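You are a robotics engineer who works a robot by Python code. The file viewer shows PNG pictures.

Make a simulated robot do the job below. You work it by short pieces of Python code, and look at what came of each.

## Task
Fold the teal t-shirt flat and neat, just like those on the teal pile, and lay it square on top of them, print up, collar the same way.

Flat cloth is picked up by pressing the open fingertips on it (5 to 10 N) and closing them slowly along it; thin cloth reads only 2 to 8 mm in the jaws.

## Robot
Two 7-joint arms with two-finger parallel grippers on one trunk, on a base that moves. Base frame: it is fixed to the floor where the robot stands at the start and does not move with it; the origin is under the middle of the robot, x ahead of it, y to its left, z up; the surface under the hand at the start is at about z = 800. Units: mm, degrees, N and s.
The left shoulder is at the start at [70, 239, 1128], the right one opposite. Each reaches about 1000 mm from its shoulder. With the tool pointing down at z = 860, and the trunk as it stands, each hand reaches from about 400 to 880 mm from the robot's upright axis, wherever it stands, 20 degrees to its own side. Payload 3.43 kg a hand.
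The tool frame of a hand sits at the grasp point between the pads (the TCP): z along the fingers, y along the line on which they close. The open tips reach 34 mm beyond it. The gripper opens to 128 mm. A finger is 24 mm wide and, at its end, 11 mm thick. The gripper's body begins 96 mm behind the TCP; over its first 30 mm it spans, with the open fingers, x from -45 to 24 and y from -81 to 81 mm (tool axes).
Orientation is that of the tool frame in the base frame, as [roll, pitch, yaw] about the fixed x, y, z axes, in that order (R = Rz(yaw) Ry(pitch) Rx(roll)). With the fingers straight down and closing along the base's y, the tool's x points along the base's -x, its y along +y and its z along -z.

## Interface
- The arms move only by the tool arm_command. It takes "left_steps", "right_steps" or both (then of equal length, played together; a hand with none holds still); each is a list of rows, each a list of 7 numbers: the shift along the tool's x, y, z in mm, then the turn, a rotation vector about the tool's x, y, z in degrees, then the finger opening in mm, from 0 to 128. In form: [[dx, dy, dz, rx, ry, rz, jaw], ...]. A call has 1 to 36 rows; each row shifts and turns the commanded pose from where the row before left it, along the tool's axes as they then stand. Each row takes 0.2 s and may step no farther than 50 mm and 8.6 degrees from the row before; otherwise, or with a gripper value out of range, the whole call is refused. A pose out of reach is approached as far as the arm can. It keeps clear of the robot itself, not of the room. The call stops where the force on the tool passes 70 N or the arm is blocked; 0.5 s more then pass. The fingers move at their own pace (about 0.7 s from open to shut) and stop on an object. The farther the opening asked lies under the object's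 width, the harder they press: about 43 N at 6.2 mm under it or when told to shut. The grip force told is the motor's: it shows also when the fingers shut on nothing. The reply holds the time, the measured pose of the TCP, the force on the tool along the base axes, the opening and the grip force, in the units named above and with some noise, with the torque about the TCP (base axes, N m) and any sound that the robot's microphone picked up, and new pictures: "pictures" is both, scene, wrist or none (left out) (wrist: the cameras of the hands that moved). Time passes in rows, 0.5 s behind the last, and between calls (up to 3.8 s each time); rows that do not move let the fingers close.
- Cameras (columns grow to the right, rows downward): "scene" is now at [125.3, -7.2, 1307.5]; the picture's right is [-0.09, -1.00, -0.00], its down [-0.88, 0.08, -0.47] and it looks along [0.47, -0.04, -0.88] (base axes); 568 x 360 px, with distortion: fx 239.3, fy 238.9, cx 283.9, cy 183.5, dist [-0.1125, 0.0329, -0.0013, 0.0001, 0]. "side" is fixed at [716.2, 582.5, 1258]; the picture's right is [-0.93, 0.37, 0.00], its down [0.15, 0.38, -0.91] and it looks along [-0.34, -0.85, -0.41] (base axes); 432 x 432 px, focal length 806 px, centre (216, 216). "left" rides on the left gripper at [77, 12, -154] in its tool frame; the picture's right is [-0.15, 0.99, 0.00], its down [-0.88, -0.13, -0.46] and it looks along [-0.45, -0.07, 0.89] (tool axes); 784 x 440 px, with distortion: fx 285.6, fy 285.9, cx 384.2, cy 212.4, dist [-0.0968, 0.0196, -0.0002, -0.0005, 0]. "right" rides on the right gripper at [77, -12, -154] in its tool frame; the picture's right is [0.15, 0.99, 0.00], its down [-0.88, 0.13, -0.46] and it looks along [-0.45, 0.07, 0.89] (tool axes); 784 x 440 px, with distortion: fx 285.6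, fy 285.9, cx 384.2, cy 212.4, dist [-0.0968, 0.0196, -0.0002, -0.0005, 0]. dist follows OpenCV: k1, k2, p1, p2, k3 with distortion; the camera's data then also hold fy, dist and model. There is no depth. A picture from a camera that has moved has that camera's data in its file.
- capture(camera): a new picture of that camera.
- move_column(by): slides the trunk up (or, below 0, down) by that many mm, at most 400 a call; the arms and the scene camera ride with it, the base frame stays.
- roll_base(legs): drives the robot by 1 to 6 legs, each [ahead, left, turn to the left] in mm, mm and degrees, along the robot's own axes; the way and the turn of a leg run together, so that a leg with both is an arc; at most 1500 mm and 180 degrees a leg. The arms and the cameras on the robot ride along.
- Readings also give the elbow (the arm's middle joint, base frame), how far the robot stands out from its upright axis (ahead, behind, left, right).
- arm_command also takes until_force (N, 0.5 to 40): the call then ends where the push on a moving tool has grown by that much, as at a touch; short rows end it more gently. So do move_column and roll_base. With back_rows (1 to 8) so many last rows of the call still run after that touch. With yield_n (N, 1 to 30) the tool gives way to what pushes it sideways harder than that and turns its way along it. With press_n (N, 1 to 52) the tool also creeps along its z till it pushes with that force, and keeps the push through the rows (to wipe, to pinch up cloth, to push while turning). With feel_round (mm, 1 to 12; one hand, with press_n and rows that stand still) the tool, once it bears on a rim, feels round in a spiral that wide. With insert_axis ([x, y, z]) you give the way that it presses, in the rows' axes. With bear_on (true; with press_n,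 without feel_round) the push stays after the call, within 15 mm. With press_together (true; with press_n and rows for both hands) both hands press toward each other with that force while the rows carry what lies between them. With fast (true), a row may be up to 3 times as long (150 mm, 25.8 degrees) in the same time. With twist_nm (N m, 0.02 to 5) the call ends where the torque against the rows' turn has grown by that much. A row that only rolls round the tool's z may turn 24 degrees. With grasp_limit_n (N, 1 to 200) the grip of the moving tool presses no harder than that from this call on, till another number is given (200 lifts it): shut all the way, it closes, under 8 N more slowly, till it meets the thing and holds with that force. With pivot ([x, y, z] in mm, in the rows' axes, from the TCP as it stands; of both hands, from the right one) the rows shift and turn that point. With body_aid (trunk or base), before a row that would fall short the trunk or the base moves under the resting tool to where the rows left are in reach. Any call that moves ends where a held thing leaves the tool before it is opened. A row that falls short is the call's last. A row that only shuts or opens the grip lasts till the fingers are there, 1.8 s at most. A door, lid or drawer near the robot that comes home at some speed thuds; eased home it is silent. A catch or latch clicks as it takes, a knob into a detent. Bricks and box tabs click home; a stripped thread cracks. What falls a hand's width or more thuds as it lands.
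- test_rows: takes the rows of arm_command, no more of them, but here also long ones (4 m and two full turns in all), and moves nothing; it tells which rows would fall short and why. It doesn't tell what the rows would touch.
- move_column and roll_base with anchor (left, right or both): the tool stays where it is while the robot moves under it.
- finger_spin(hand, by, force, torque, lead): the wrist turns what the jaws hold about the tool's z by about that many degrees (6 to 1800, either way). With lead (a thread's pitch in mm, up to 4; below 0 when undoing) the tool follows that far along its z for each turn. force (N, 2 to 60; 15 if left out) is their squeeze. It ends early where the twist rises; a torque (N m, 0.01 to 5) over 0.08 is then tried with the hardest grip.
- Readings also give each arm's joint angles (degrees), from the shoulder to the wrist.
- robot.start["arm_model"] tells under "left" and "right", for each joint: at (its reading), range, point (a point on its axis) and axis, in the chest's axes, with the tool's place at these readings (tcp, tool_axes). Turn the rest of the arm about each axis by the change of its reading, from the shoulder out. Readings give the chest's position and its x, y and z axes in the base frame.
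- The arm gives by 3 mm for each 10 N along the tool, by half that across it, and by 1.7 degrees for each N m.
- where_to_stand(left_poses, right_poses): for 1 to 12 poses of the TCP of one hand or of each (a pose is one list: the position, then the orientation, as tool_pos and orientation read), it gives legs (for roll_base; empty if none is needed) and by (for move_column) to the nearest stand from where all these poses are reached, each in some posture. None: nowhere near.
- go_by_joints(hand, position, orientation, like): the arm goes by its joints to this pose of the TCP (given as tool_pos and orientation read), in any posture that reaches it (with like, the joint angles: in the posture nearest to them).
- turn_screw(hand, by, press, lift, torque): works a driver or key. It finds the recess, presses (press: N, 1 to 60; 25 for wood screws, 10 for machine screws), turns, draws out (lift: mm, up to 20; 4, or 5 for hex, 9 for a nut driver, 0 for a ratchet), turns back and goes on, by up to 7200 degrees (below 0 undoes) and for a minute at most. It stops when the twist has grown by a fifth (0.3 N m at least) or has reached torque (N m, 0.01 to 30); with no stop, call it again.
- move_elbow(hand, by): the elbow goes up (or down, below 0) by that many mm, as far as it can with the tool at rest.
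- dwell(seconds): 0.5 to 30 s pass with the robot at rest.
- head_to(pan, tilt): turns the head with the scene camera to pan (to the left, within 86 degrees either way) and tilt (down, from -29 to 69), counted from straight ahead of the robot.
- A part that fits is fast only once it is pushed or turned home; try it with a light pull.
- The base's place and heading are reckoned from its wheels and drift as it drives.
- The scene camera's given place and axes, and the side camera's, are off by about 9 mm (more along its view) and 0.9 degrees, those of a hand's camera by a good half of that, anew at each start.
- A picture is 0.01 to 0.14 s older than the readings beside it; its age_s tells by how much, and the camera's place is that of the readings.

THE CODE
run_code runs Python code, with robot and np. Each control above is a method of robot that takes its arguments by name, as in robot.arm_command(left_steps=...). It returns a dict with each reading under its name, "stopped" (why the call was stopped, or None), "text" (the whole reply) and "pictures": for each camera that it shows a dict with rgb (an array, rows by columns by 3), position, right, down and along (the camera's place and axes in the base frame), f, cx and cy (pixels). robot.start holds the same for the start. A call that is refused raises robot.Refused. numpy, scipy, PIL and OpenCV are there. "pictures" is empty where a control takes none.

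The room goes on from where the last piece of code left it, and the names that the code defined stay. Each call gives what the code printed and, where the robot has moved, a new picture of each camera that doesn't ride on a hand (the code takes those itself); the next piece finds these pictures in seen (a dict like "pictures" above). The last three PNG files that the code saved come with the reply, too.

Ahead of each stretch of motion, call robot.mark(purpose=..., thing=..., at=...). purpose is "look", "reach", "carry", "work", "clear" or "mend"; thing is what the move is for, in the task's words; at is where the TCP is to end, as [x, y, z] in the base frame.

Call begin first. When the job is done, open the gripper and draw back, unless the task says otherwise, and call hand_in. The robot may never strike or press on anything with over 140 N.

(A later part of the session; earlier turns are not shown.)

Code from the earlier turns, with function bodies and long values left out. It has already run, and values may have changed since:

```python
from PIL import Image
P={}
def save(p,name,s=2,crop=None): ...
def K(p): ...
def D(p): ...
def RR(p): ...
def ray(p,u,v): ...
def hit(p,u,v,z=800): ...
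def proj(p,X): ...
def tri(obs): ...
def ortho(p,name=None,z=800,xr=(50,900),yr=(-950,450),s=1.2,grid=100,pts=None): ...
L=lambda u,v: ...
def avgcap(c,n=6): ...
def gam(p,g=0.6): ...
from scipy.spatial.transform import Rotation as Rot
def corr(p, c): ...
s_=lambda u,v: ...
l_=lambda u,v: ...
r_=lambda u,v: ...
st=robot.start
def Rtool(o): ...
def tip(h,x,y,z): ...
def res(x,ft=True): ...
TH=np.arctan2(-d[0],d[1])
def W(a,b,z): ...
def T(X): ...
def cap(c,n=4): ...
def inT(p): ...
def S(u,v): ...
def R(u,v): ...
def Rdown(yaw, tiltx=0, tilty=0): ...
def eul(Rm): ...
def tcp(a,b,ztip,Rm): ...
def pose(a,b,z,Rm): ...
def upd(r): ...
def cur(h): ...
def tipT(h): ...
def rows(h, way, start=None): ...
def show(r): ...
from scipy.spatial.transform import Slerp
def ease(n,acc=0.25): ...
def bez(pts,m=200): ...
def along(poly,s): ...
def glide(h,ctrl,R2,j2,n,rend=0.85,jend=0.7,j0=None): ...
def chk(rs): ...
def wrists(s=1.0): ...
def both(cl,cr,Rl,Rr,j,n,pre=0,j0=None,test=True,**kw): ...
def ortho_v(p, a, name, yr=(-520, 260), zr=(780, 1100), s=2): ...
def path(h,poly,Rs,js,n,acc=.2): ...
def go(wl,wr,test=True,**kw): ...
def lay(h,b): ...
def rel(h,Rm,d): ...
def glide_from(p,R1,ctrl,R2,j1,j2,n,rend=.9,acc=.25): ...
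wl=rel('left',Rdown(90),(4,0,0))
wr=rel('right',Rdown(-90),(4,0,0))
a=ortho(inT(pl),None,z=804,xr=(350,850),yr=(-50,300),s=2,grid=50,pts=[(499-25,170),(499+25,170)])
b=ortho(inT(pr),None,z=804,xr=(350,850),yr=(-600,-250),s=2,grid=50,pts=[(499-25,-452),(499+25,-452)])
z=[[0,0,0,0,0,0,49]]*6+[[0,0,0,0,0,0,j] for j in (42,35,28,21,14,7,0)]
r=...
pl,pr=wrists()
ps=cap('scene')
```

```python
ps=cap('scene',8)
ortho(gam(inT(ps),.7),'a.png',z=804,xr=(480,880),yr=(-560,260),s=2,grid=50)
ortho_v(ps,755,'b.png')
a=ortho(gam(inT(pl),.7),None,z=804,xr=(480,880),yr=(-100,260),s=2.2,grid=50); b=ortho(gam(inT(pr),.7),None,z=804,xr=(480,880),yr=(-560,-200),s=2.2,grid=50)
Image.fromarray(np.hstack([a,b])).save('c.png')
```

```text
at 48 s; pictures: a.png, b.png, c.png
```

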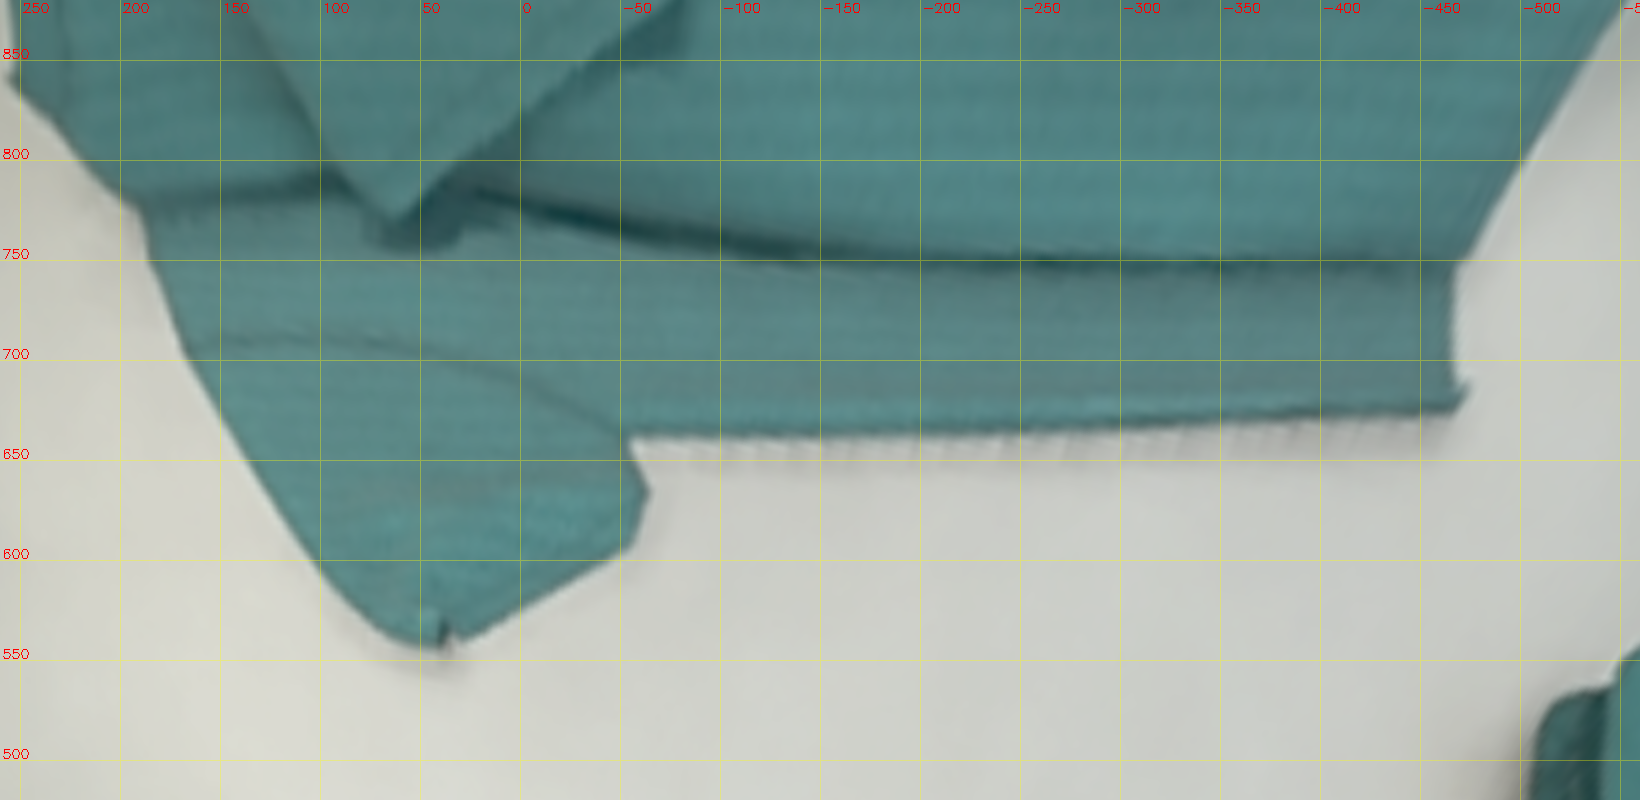

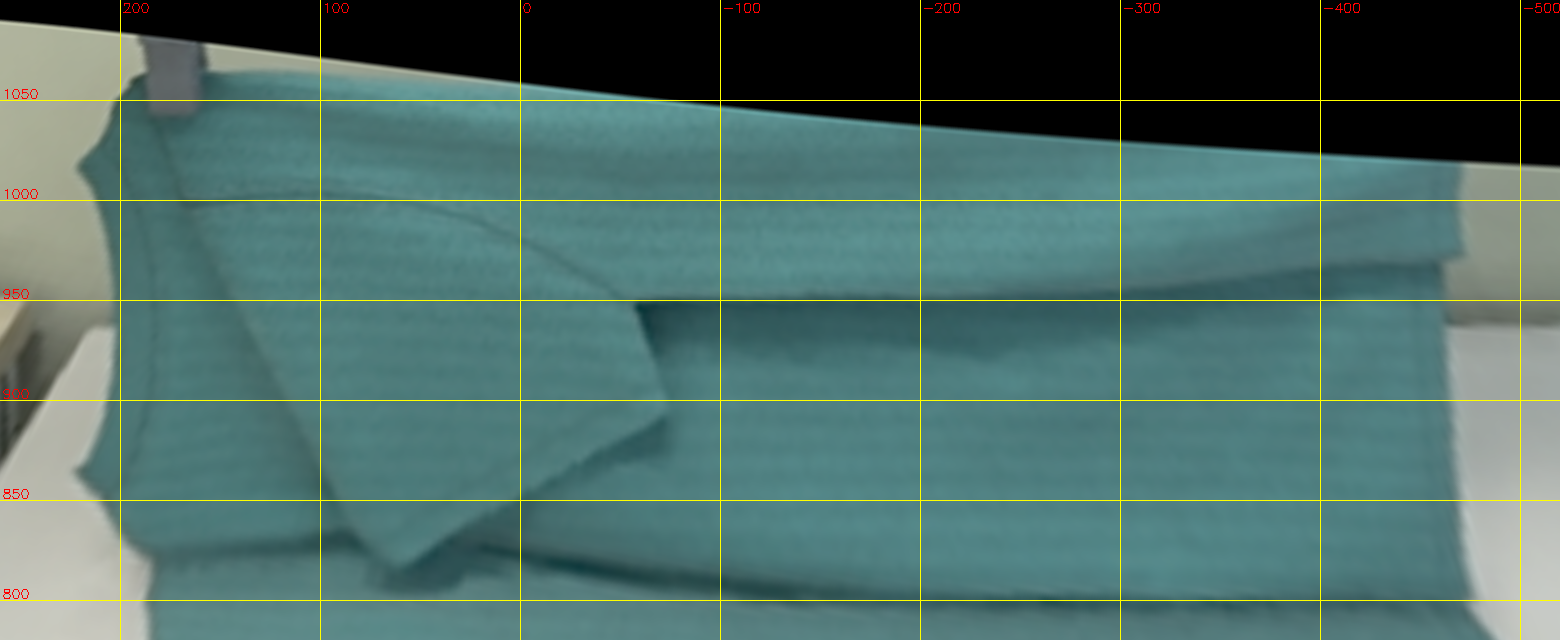

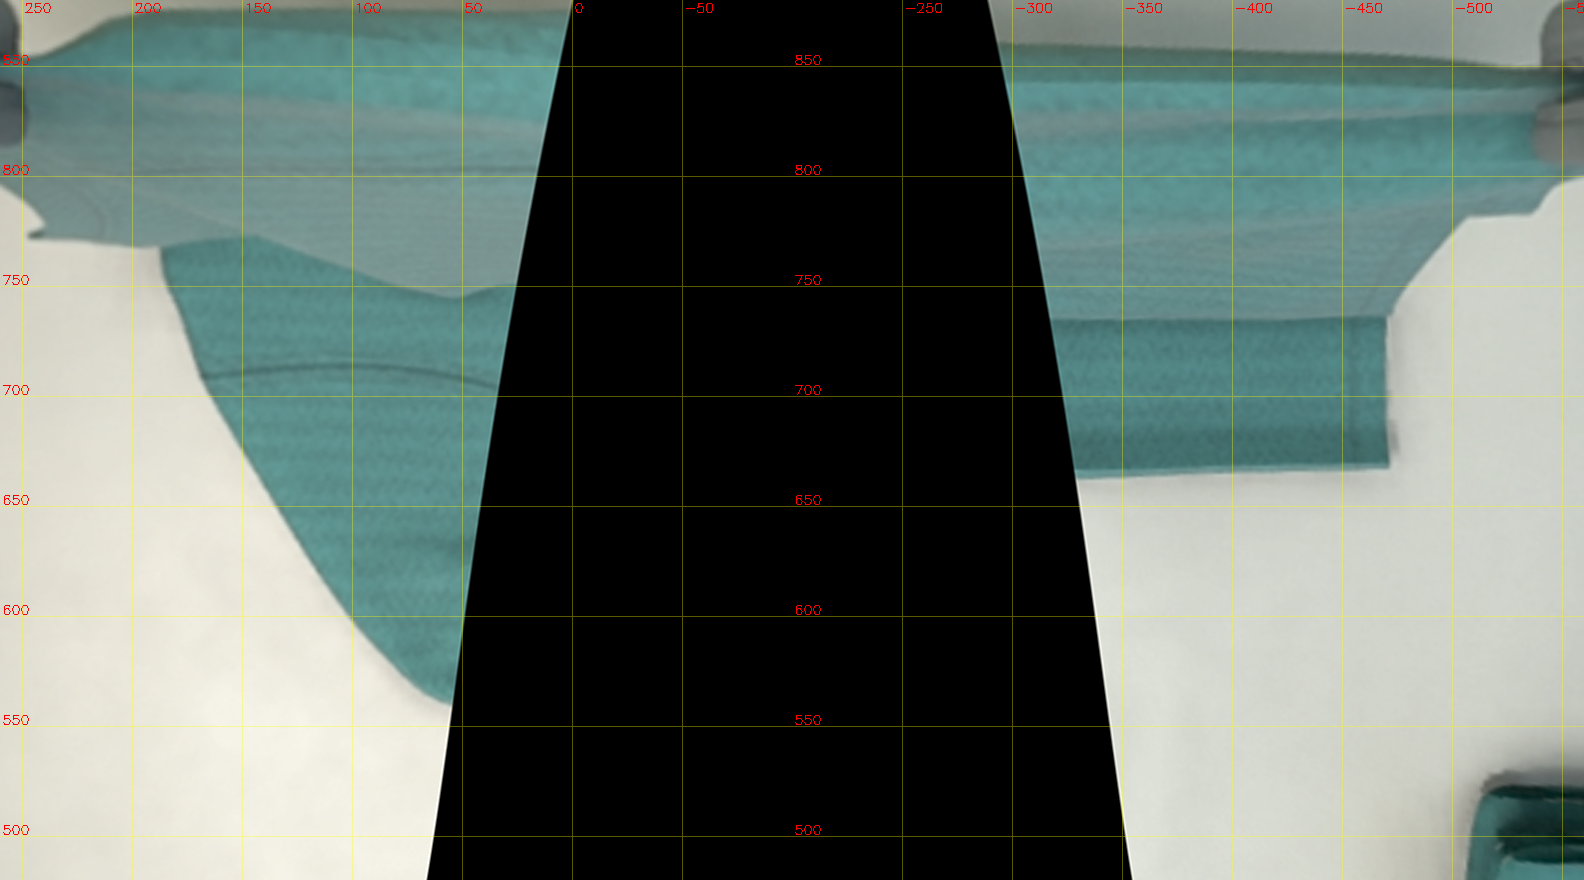

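```python
robot.mark(purpose='work',thing='teal t-shirt, fold the near side under',at=tcp(520,172,812,Rdown(90,15)).tolist())
from scipy.interpolate import PchipInterpolator
def smooth(pts,m=200):
    pts=np.array(pts,float); d=np.r_[0,np.cumsum(np.linalg.norm(np.diff(pts,axis=0),axis=1))]
    return PchipInterpolator(d,pts)(np.linspace(0,d[-1],m))
def lay2(h,b,ae): return smooth([tipT(h),(728,b,1027),(682,b,972),(634,b,912),(600,b,884),(565,b,858),(ae,b,812)])
r=go(path('left',lay2('left',172,521),[Rdown(90,15)],0,20),path('right',lay2('right',-460,519),[Rdown(-90,-15)],0,20))
pl,pr=wrists(); ps=cap('scene'); ortho(gam(inT(ps),.8),'s.png',z=810,xr=(350,950),yr=(-600,300),s=1.8,grid=50)
```

```text
(20, np.float64(21.3), np.float64(0.0)) (20, np.float64(21.4), np.float64(0.0))
t 52.3 stopped None
left tip [521.6 171.9 811.9] ori [-164.9, 0.3, -81.8] F [1.5, -1.0, 0.3] w 4.0 42.7 q [101.3, 50.6, -115.3, 136.8, -113.0, 75.3, 8.1] elb [362.0, 552.0, 1174.0]
right tip [ 517.6 -459.9  812.6] ori [165.0, 0.1, 97.8] F [0.3, 1.9, 1.1] w 5.3 5.6 q [100.6, 66.3, -112.4, 116.8, -103.2, 65.9, -44.3] elb [269.0, -620.0, 1154.0]
[4.0, -0.5, 1129.1] [1.9, -0.6, -0.1] [610.0, 300.0, 630.0, 700.0]
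at 52 s; pictures: scene, side, w.png, s.png
```

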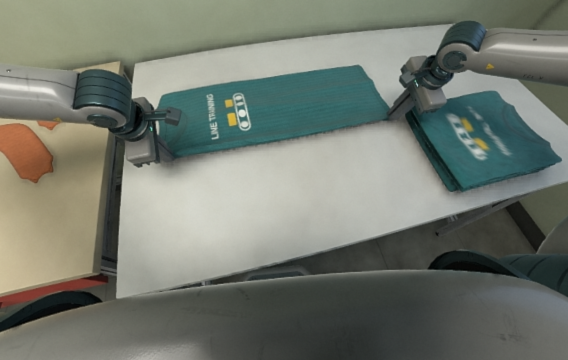

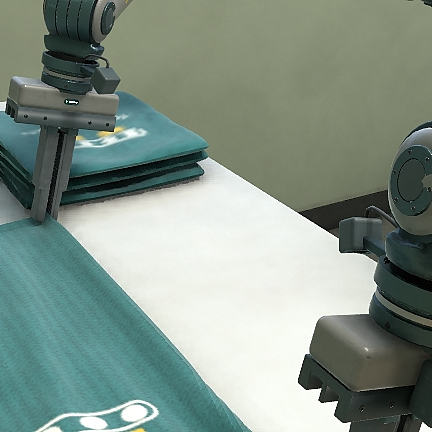

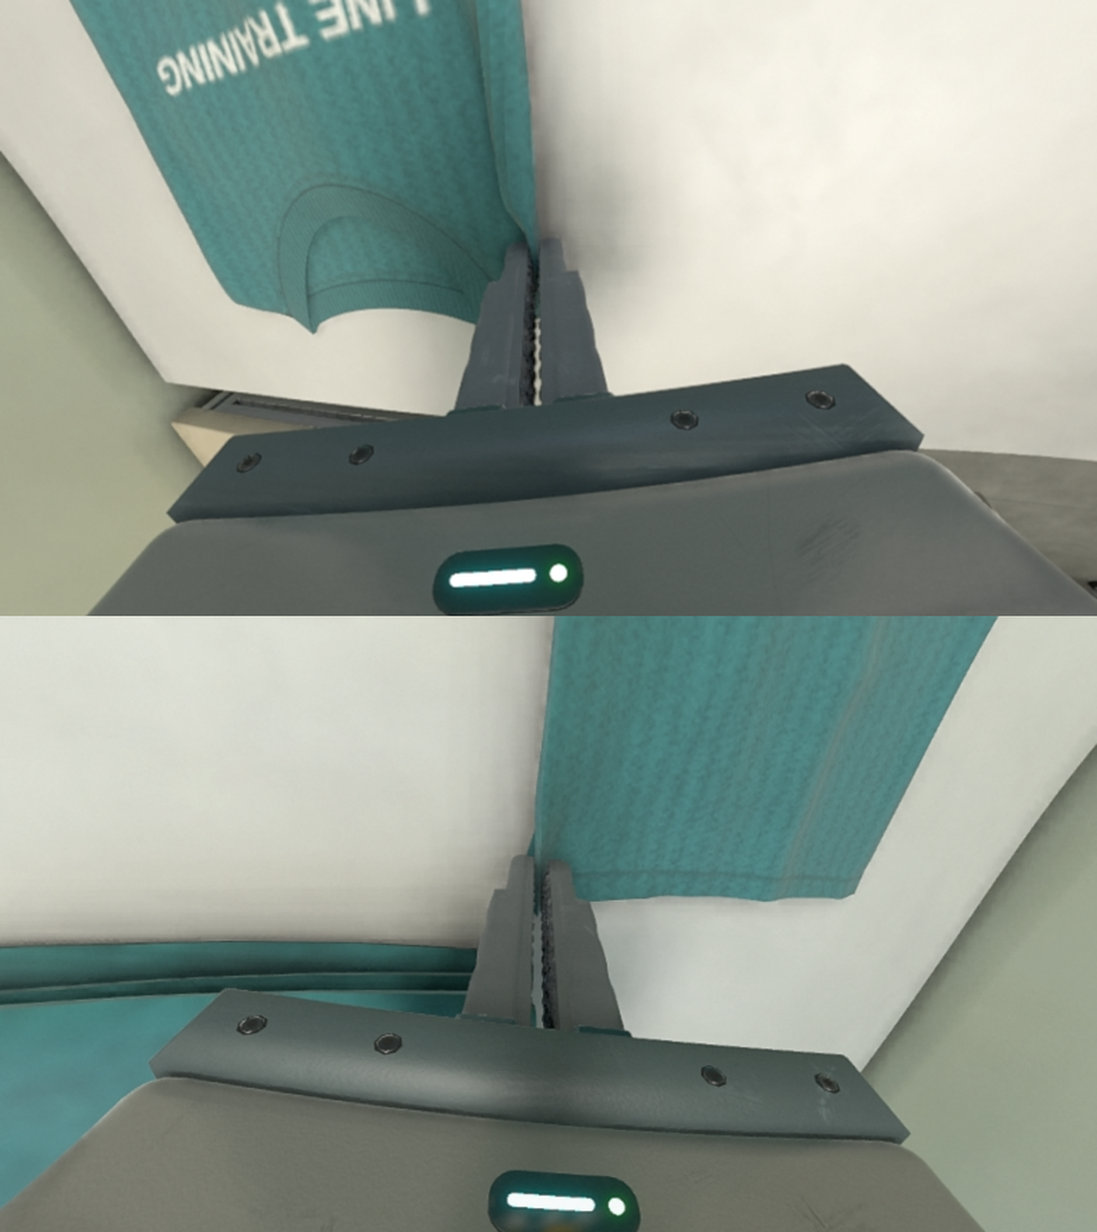

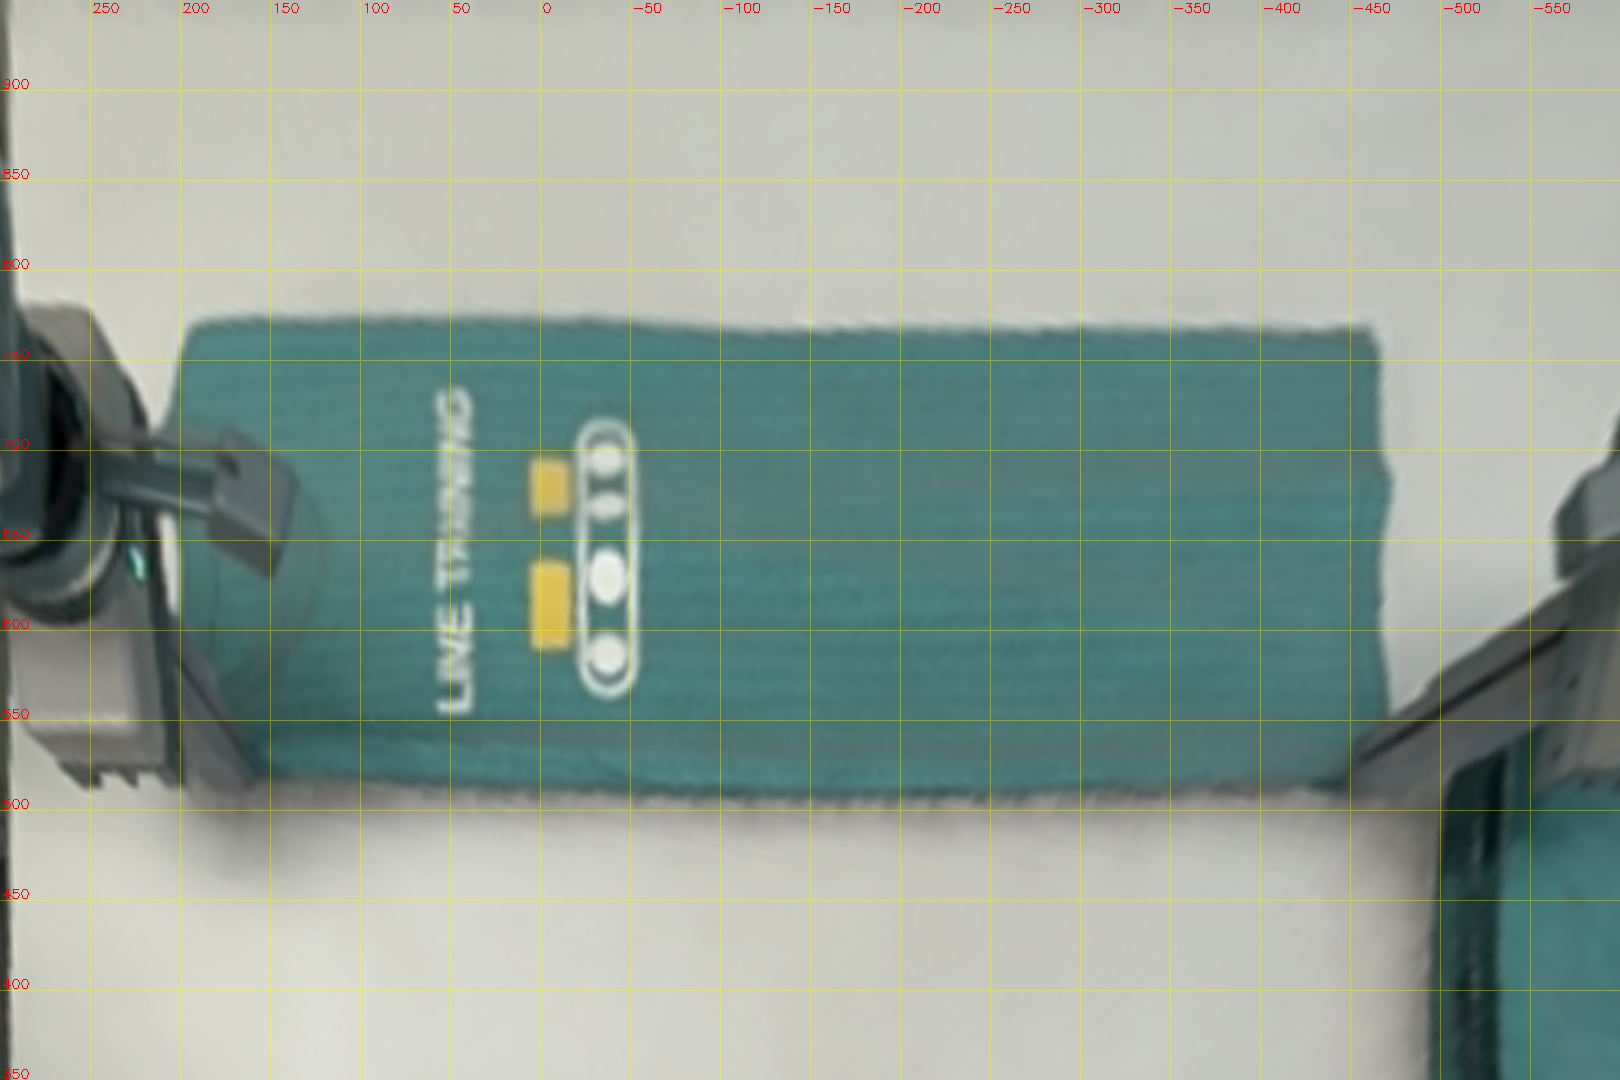

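```python
robot.mark(purpose='clear',thing='teal t-shirt, near fold',at=tcp(514,172,848,Rdown(90,15)).tolist())
r=go(rel('left',Rdown(90,15),(-7,0,2)),rel('right',Rdown(-90,-15),(-7,0,2)))
pl,pr=wrists(); ps=cap('scene',6); ortho(gam(inT(ps),.8),'s.png',z=810,xr=(350,950),yr=(-600,300),s=1.8,grid=50)
a=ortho(gam(inT(pl),.7),None,z=810,xr=(430,830),yr=(-100,260),s=2.2,grid=50); b=ortho(gam(inT(pr),.7),None,z=810,xr=(430,830),yr=(-560,-200),s=2.2,grid=50)
Image.fromarray(np.hstack([a,b])).save('c.png')
```

```text
(4, np.float64(18.0), np.float64(0.3)) (4, np.float64(18.0), np.float64(0.4))
t 54.4 stopped None
left tip [514.2 172.7 847.9] ori [-165.2, -0.1, -81.7] F [0.9, -0.9, 0.0] w 45.9 0.1 q [106.7, 51.5, -114.1, 138.6, -106.7, 76.3, 7.1] elb [352.0, 556.0, 1198.0]
right tip [ 510.6 -458.9  847.8] ori [165.0, -0.4, 98.3] F [-0.5, 0.4, 0.6] w 46.5 0.0 q [104.2, 67.8, -110.5, 118.3, -99.1, 69.6, -46.1] elb [257.0, -625.0, 1163.0]
[3.9, -0.4, 1126.8] [1.9, -0.6, -0.1] [600.0, 300.0, 640.0, 700.0]
at 54 s; pictures: scene, side, w.png, s.png, c.png
```

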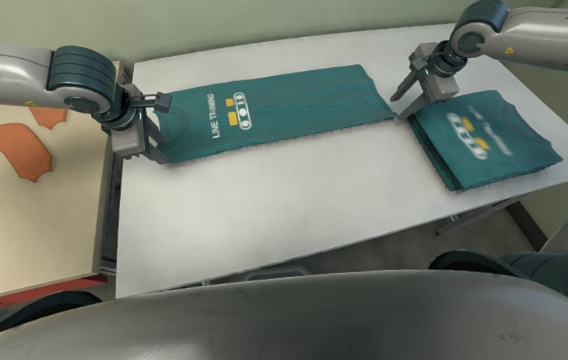

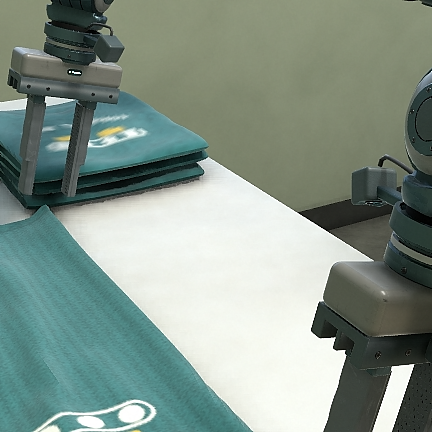

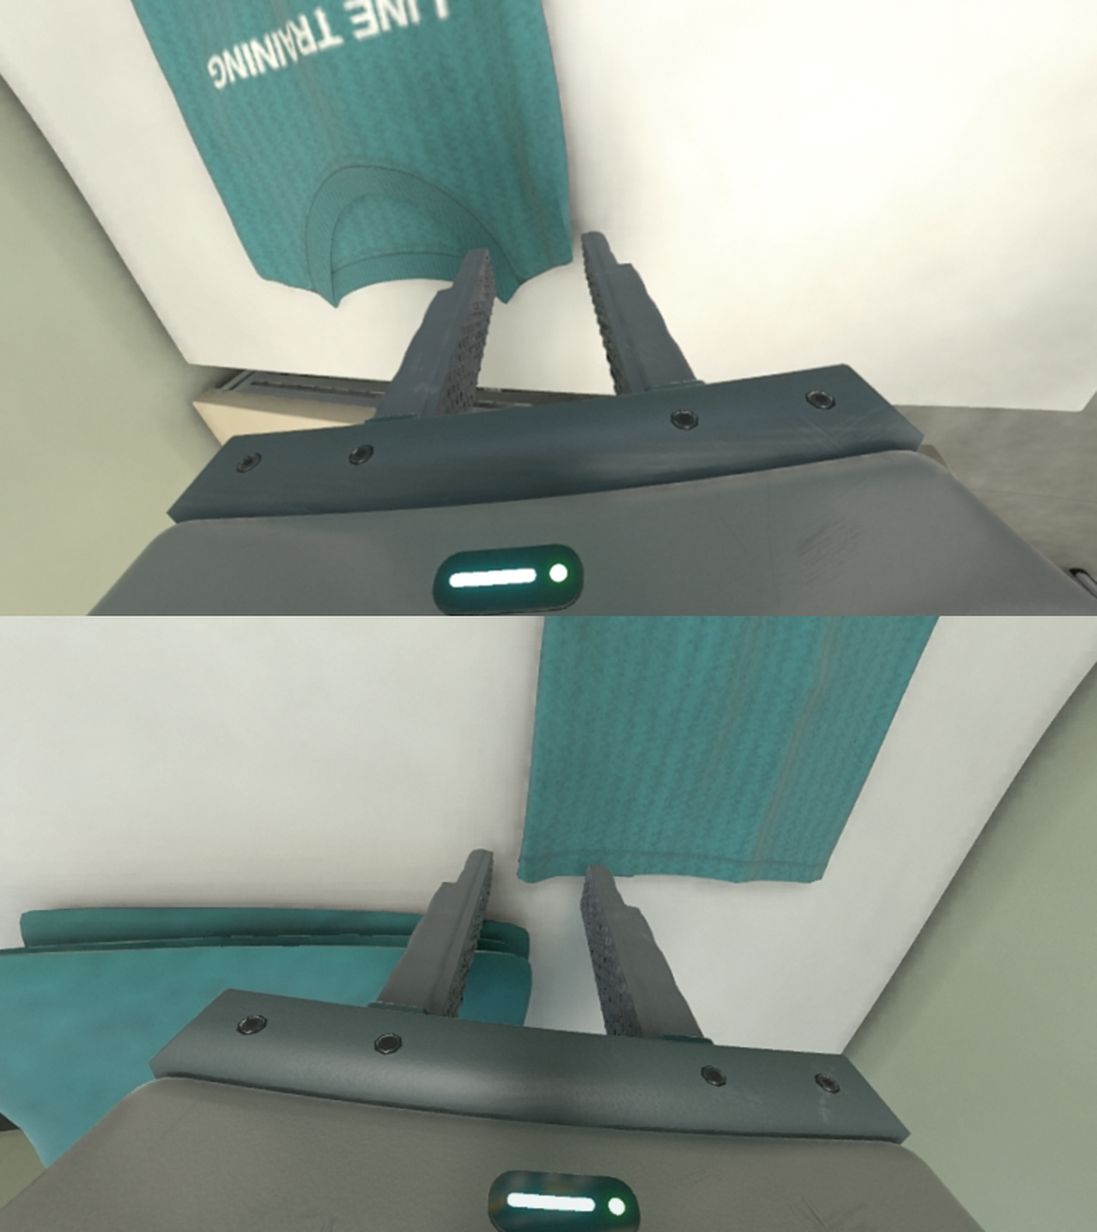

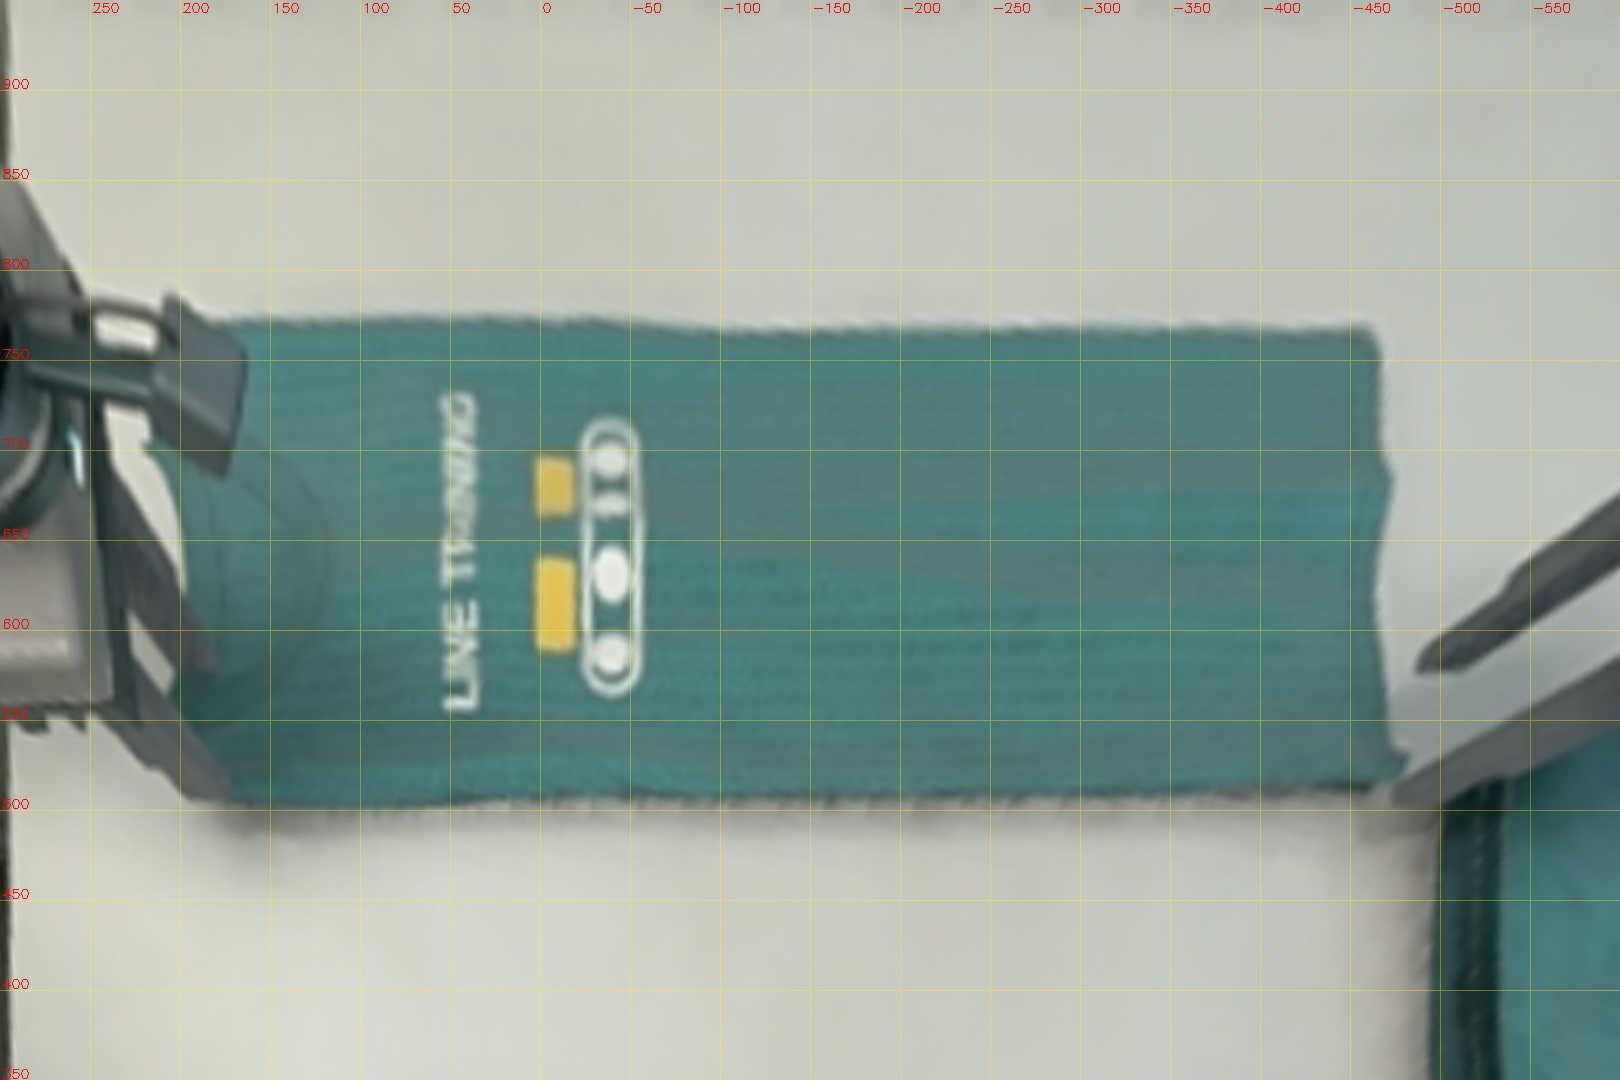

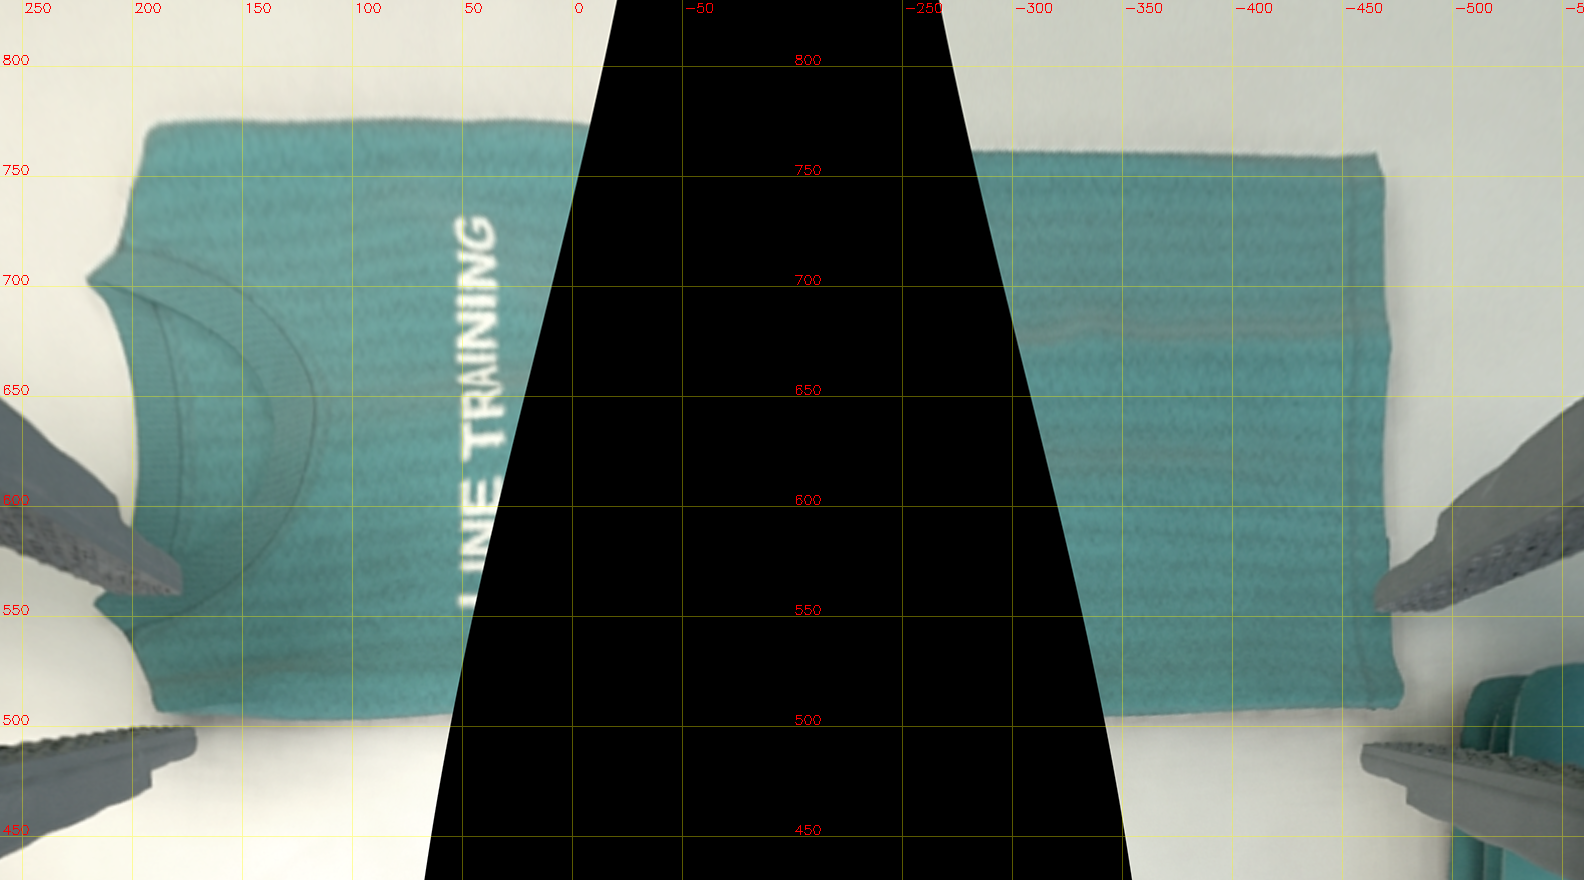

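```python
def fakecam(h,tipp,Rm):
    p=dict(P[h]); R0=Rtool(st[h+'_orientation']); t0=np.array(st[h+'_tool_pos']); M=Rm@R0.T
    p['position']=tcp(*tipp,Rm)+M@(P[h]['position']-t0)
    for k in ('right','down','along'): p[k]=M@P[h][k]
    return p
fr=fakecam('right',(490.5,-456.5,1039),Rdown(-90)); fl=fakecam('left',(490.4,169.4,1038),Rdown(90))
print('foot seen by right',T(hit(fr,56,97,0)),'frame',T(hit(fr,10,70,100)),' by left',T(hit(fl,718,83,0)),T(hit(fl,760,355,0)))
PS0=-np.degrees(TH)-0.1
def Rz2(d): d=np.radians(d); return np.array([[np.cos(d),-np.sin(d)],[np.sin(d),np.cos(d)]])
def emu(ab,z,yaw,stand,X):
    a0,b0,ps_=stand; q=Rz2(PS0-ps_)@(np.array(ab)-[a0,b0])+T([1.9,-.6])[:2]
    return np.r_[q,z-X],yaw-ps_+PS0
def pair(c,z,phi,half,tilt=0,ty=0):
    # phi: yaw of the right hand (0 at the pick-up, -180 at the pile); the right hand is at c+half*(cos,sin)
    u=np.array([np.cos(np.radians(phi)),np.sin(np.radians(phi))]); c=np.array(c,float)
    return (np.r_[c-half*u,z],Rdown(phi+180,-tilt,ty)),(np.r_[c+half*u,z],Rdown(phi,tilt,ty))
print(pair((383,-500),868,-180,118,40)[0][1][:,2],pair((383,-500),868,-180,118,40)[1][1][:,2])
def plan(stand,X,tilt,ty=0,half=118):
    seq=[]
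    l,r=pair((634,-141),900,0,115,0,ty); seq.append((l,r))
    seq.append(pair((634,-141),805,0,115,0,ty))
    seq.append(pair((634,-141),1170-X,0,half,0,ty))
    q,y=emu((383,-880),1245,-180,stand,X)
    c0=np.array([634,-141.]); 
    for s in np.linspace(0,1,7)[1:]: seq.append(pair(c0+(q[:2]-c0)*s,1170-X+(q[2]-1170+X)*min(1,3*s),y*s,half,0,ty))
    for b,z,t in [(-880,1180,0),(-800,1150,0),(-700,1060,tilt*.3),(-600,960,tilt*.7),(-510,870,tilt),(-470,890,tilt)]:
        q,y=emu((383,b),z,-180,stand,X); seq.append(pair(q[:2],q[2],y,half,t,ty))
    return [(l[0],l[1],50) for l,r in seq],[(r[0],r[1],50) for l,r in seq]
for stand,X in [((-110,-400,-40),200),((-60,-420,-40),200),((-60,-420,-50),200),((-40,-400,-35),150)]:
    wl,wr=plan(stand,X,-35); print(stand,X,robot.test_rows(left_steps=rows('left',wl),right_steps=rows('right',wr))['text'])
```

```text
foot seen by right [-930.5 -642.1    0. ] frame [-957.8 -542.2  100. ]  by left [-955.8  301.3    0. ] [-2128.9  2361.1     0. ]
[-0.1  0.6 -0.8] [-0.1  0.6 -0.8]
(-110, -400, -40) 200 right hand would fall short: row 14, 15 (row 14: the arm would meet the robot's body; short by 43.0 mm and 3.0 degrees; no clear posture reaches the last pose from here; it does with the base 0.0 mm ahead and 100.0 to the left; it does with the tool turned by [23.0, 19.0, 0.0] degrees about the base axes; with body_aid the robot looks for a place from which the rows are in reach)
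(-60, -420, -40) 200 right hand would fall short: row 14, 15 (row 14: the arm would meet the robot's body; short by 56.0 mm and 5.0 degrees; no clear posture reaches the last pose from here; it does with the base -71.0 mm ahead and 71.0 to the left; it does with the tool turned by [23.0, 19.0, 0.0] degrees about the base axes; with body_aid the robot looks for a place from which the rows are in reach)
(-60, -420, -50) 200 right hand would fall short: row 14, 15 (row 14: the arm would meet the robot's body; short by 103.0 mm and 8.0 degrees; no clear posture reaches the last pose from here; it does with the base -141.0 mm ahead and 141.0 to the left; with body_aid the robot looks for a place from which the rows are in reach)
(-40, -400, -35) 150 right hand would fall short: row 14, 15 (row 14: the arm would meet the robot's body; short by 6.0 mm and 0.0 degrees; the last pose is in reach with the trunk moved by -450.0 mm; with body_aid the robot looks for a place from which the rows are in reach)
at 54 s; pictures: scene, side
```

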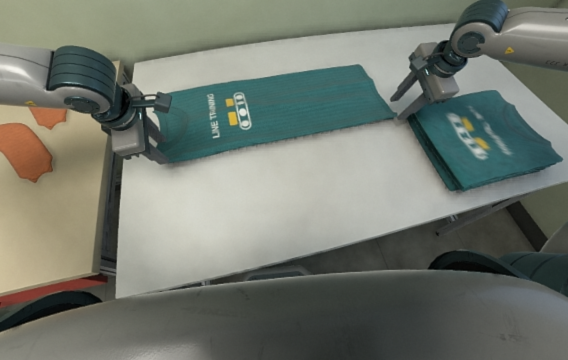

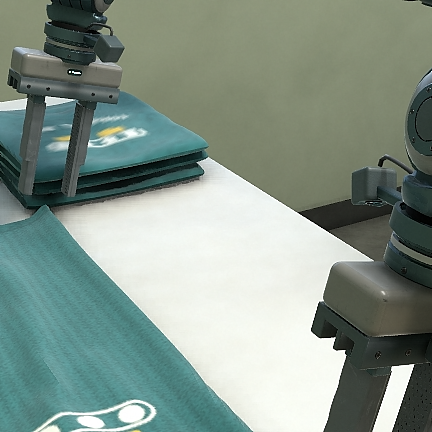

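```python
import time
t0=time.time()
for X in (150,):
  for ps_ in (-20,-30,-40):
    for a0 in (-60,-130,-200):
        for b0 in (-340,-410,-480):
            wl,wr=plan((a0,b0,ps_),X,-35); t=robot.test_rows(left_steps=rows('left',wl),right_steps=rows('right',wr))['text']
            print((a0,b0,ps_),X,' | '.join(x_.split('; short')[0][:90]+x_.split('; short')[1][:14] if '; short' in x_ else x_ for x_ in t.split('\n')))
            if time.time()-t0>200: break
print(time.time()-t0)
```

```text
(-60, -340, -20) 150 left hand would fall short: row 8, 9, 10, 11 (row 8: joint 2 at its end (1 is at the shoul by 46.0 mm an
(-60, -410, -20) 150 left hand would fall short: row 9, 10, 11 (row 9: the arm would meet the robot's body by 82.0 mm an
(-60, -480, -20) 150 left hand would fall short: row 9 (row 9: the arm would meet the robot's body by 6.0 mm and | right hand would fall short: row 15 (row 15: the arm would meet the robot's body by 39.0 mm an
(-130, -340, -20) 150 left hand would fall short: row 8, 9, 10, 11, 12 (row 8: joint 2 at its end (1 is at the s by 78.0 mm an
(-130, -410, -20) 150 left hand would fall short: row 8, 9, 10, 11 (row 8: joint 2 at its end (1 is at the shoul by 27.0 mm an
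(-130, -480, -20) 150 left hand would fall short: row 9, 10 (row 9: joint 2 at its end (1 is at the shoulder) by 52.0 mm an | right hand would fall short: row 15 (row 15: the arm would meet the robot's body by 27.0 mm an
(-200, -340, -20) 150 left hand would fall short: row 7, 8, 9, 10, 11, 12 (row 7: the arm is stretched by 16.0 mm an
(-200, -410, -20) 150 left hand would fall short: row 8, 9, 10, 11, 12 (row 8: the arm is stretched by 66.0 mm an
(-200, -480, -20) 150 left hand would fall short: row 8, 9, 10, 11 (row 8: the arm is stretched by 23.0 mm an | right hand would fall short: row 15 (row 15: the arm would meet the robot's body by 34.0 mm an
(-60, -340, -30) 150 left hand would fall short: row 8, 9, 10, 11 (row 8: joint 2 at its end (1 is at the shoul by 7.0 mm and
(-60, -410, -30) 150 left hand would fall short: row 9, 10 (row 9: the arm is stretched by 18.0 mm an | right hand would fall short: row 15 (row 15: the arm would meet the robot's body by 27.0 mm an
(-60, -480, -30) 150 right hand would fall short: row 14, 15 (row 14: the arm would meet the robot's body by 49.0 mm an
(-130, -340, -30) 150 left hand would fall short: row 8, 9, 10, 11 (row 8: the arm is stretched by 40.0 mm an
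(-130, -410, -30) 150 left hand would fall short: row 9, 10 (row 9: the arm is stretched by 60.0 mm an | right hand would fall short: row 15 (row 15: the arm would meet the robot's body by 25.0 mm an
(-130, -480, -30) 150 right hand would fall short: row 14, 15 (row 14: joint 2 at its end (1 is at the shoulder) by 47.0 mm an
(-200, -340, -30) 150 left hand would fall short: row 8, 9, 10, 11, 12 (row 8: the arm is stretched by 75.0 mm an
(-200, -410, -30) 150 left hand would fall short: row 8, 9, 10, 11 (row 8: the arm is stretched by 29.0 mm an | right hand would fall short: row 15 (row 15: the arm would meet the robot's body by 43.0 mm an
(-200, -480, -30) 150 left hand would fall short: row 9, 10 (row 9: the arm is stretched by 47.0 mm an | right hand would fall short: row 14, 15 (row 14: the arm would meet the robot's body by 60.0 mm an
(-60, -340, -40) 150 left hand would fall short: row 9, 10 (row 9: the arm is stretched by 36.0 mm an | right hand would fall short: row 15 (row 15: the arm would meet the robot's body by 11.0 mm an
(-60, -410, -40) 150 right hand would fall short: row 14, 15 (row 14: the arm would meet the robot's body by 38.0 mm an
(-60, -480, -40) 150 right hand would fall short: row 13, 14, 15 (row 13: the arm would meet the robot's body by 12.0 mm an
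(-130, -340, -40) 150 left hand would fall short: row 8, 9, 10, 11 (row 8: the arm is stretched by 5.0 mm and | right hand would fall short: row 15 (row 15: the arm would meet the robot's body by 23.0 mm an
(-130, -410, -40) 150 left hand would fall short: row 9 (row 9: the arm is stretched by 10.0 mm an | right hand would fall short: row 14, 15 (row 14: joint 2 at its end (1 is at the shoulder) by 44.0 mm an
(-130, -480, -40) 150 right hand would fall short: row 14, 15 (row 14: joint 2, 6 at its end (1 is at the should by 109.0 mm a
(-200, -340, -40) 150 left hand would fall short: row 8, 9, 10, 11 (row 8: the arm is stretched by 38.0 mm an | right hand would fall short: row 14, 15 (row 14: the arm would meet the robot's body by 7.0 mm and
(-200, -410, -40) 150 left hand would fall short: row 9, 10 (row 9: the arm is stretched by 53.0 mm an | right hand would fall short: row 14, 15 (row 14: the arm would meet the robot's body by 68.0 mm an
(-200, -480, -40) 150 right hand would fall short: row 14, 15 (row 14: joint 2, 6 at its end (1 is at the should by 134.0 mm a
24.97638511657715
at 54 s; pictures: scene, side
```

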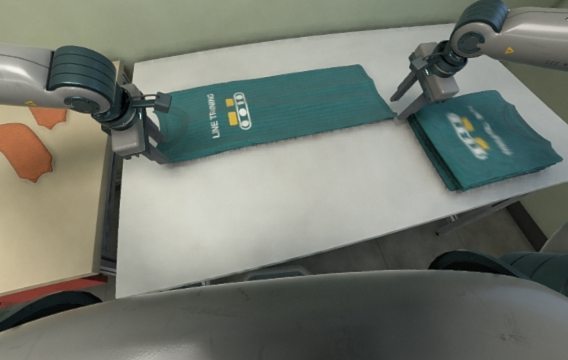

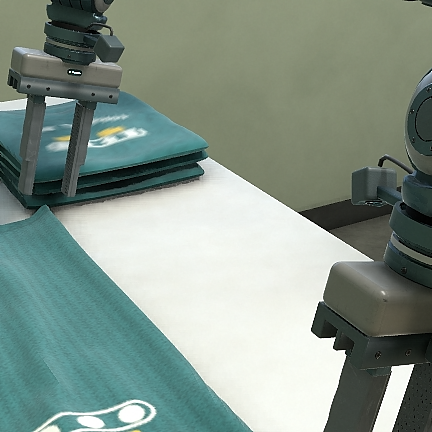

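```python
def plan(stand,X,tilt,t0_=None,half=118):
    t0_=tilt if t0_ is None else t0_
    seq=[pair((634,-141),900,0,115),pair((634,-141),805,0,115),pair((634,-141),1170-X,0,half)]
    q,y=emu((383,-880),1245,-180,stand,X); c0=np.array([634,-141.])
    for s in np.linspace(0,1,7)[1:]: seq.append(pair(c0+(q[:2]-c0)*s,1170-X+(q[2]-1170+X)*min(1,3*s),y*s,half,t0_*s))
    for b,z,f in [(-890,1180,0),(-800,1150,0),(-700,1060,.3),(-600,960,.7),(-510,868,1),(-465,895,1)]:
        q,y=emu((383,b),z,-180,stand,X); seq.append(pair(q[:2],q[2],y,half,t0_+(tilt-t0_)*f))
    return [(l[0],l[1],50) for l,r in seq],[(r[0],r[1],50) for l,r in seq]
def brief(t): return ' | '.join(x_.split('; short')[0].replace(' hand would fall short','')[:80]+x_.split('; short')[1][:12] if '; short' in x_ else x_ for x_ in t.split('\n'))
for X in (150,):
  for ps_ in (-20,-30,-40):
    for a0 in (-20,-80,-140):
        for b0 in (-250,-310,-370):
            wl,wr=plan((a0,b0,ps_),X,-30); t=robot.test_rows(left_steps=rows('left',wl),right_steps=rows('right',wr))['text']
            print((a0,b0,ps_),X,brief(t))
```

```text
(-20, -250, -20) 150 left: row 9, 10, 11 (row 9: joint 2 at its end (1 is at the shoulder) by 89.0 mm  | right: row 13 (row 13: joint 4 at its end (1 is at the shoulder) by 142.0 mm
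(-20, -310, -20) 150 left: row 9, 10 (row 9: joint 2 at its end (1 is at the shoulder) by 15.0 mm  | right: row 12, 13 (row 12: joint 4 at its end (1 is at the shoulder) by 54.0 mm 
(-20, -370, -20) 150 right: row 12 (row 12: joint 4 at its end (1 is at the shoulder) by 79.0 mm 
(-80, -250, -20) 150 left: row 9, 10, 11 (row 9: joint 2 at its end (1 is at the shoulder) by 111.0 mm
(-80, -310, -20) 150 left: row 9, 10 (row 9: the arm would meet the robot's body by 38.0 mm 
(-80, -370, -20) 150 every row is in reach
(-140, -250, -20) 150 left: row 8, 9, 10, 11 (row 8: joint 2 at its end (1 is at the shoulder) by 26.0 mm 
(-140, -310, -20) 150 left: row 9, 10, 11 (row 9: the arm would meet the robot's body by 73.0 mm 
(-140, -370, -20) 150 left: row 9, 10 (row 9: joint 2 at its end (1 is at the shoulder) by 18.0 mm 
(-20, -250, -30) 150 left: row 9, 10 (row 9: joint 2 at its end (1 is at the shoulder) by 12.0 mm 
(-20, -310, -30) 150 every row is in reach
(-20, -370, -30) 150 every row is in reach
(-80, -250, -30) 150 left: row 9, 10 (row 9: joint 2 at its end (1 is at the shoulder) by 41.0 mm 
(-80, -310, -30) 150 every row is in reach
(-80, -370, -30) 150 every row is in reach
(-140, -250, -30) 150 left: row 9, 10, 11 (row 9: the arm is stretched by 74.0 mm 
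(-140, -310, -30) 150 left: row 9, 10 (row 9: the arm is stretched by 20.0 mm 
(-140, -370, -30) 150 every row is in reach
(-20, -250, -40) 150 every row is in reach
(-20, -310, -40) 150 every row is in reach
(-20, -370, -40) 150 right: row 15 (row 15: the arm would meet the robot's body by 29.0 mm 
(-80, -250, -40) 150 every row is in reach
(-80, -310, -40) 150 every row is in reach
(-80, -370, -40) 150 right: row 15 (row 15: the arm would meet the robot's body by 28.0 mm 
(-140, -250, -40) 150 left: row 9, 10 (row 9: the arm is stretched by 25.0 mm 
(-140, -310, -40) 150 every row is in reach
(-140, -370, -40) 150 right: row 15 (row 15: the arm would meet the robot's body by 43.0 mm
at 54 s; pictures: scene, side
```

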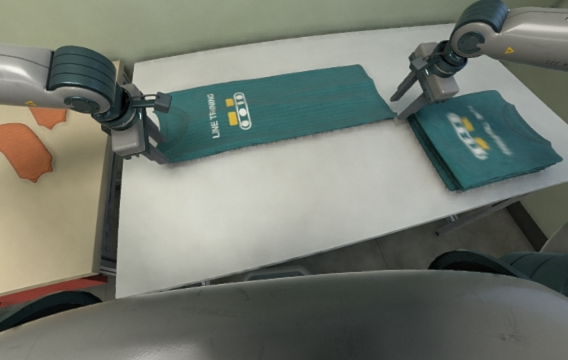

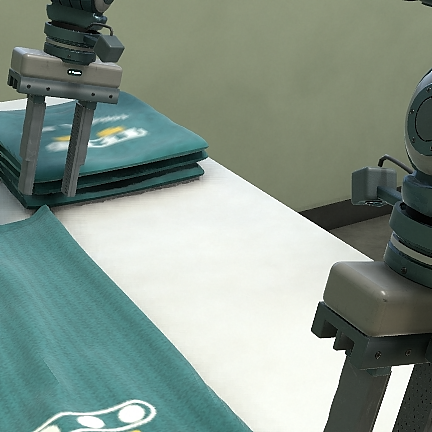

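```python
robot.mark(purpose='reach',thing='teal t-shirt, both edges at half its length',at=tcp(519,-141,805,Rdown(180)).tolist())
r=both([(510,150,900),(519,-141,910),(519,-141,842)],[(530,-440,900),(749,-141,910),(749,-141,842)],Rdown(180),Rdown(0),54,19,rend=.97)
pl,pr=wrists(); ps=cap('scene',6); ortho(gam(inT(ps),.8),'s.png',z=810,xr=(350,950),yr=(-600,300),s=1.8,grid=50)
pts=[(519,-141+27),(519,-141-27),(749,-141+27),(749,-141-27)]
a=ortho(gam(inT(pl),.7),None,z=810,xr=(450,820),yr=(-500,240),s=2,grid=50,pts=pts); b=ortho(gam(inT(pr),.7),None,z=810,xr=(450,820),yr=(-500,240),s=2,grid=50,pts=pts)
Image.fromarray(np.vstack([a,b])).save('c.png')
```

```text
(19, np.float64(24.3), np.float64(6.6)) (19, np.float64(30.2), np.float64(6.6))
t 58.6 stopped None
left tip [ 518.5 -141.1  842.4] ori [180.0, -0.1, 7.8] F [-0.4, 0.7, -0.2] w 53.9 0.1 q [99.6, 7.3, -103.7, 99.3, -82.8, 76.3, 97.9] elb [494.0, 262.0, 1191.0]
right tip [ 749.3 -140.6  841.4] ori [-179.9, -0.2, -171.8] F [-0.1, -0.1, 0.1] w 52.4 0.0 q [94.3, 5.3, -103.1, 51.8, -78.9, 82.8, -142.8] elb [499.0, -247.0, 1152.0]
[5.7, -0.2, 1126.9] [1.9, -0.6, -0.1] [820.0, 300.0, 330.0, 330.0]
at 59 s; pictures: scene, side, w.png, s.png, c.png
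```

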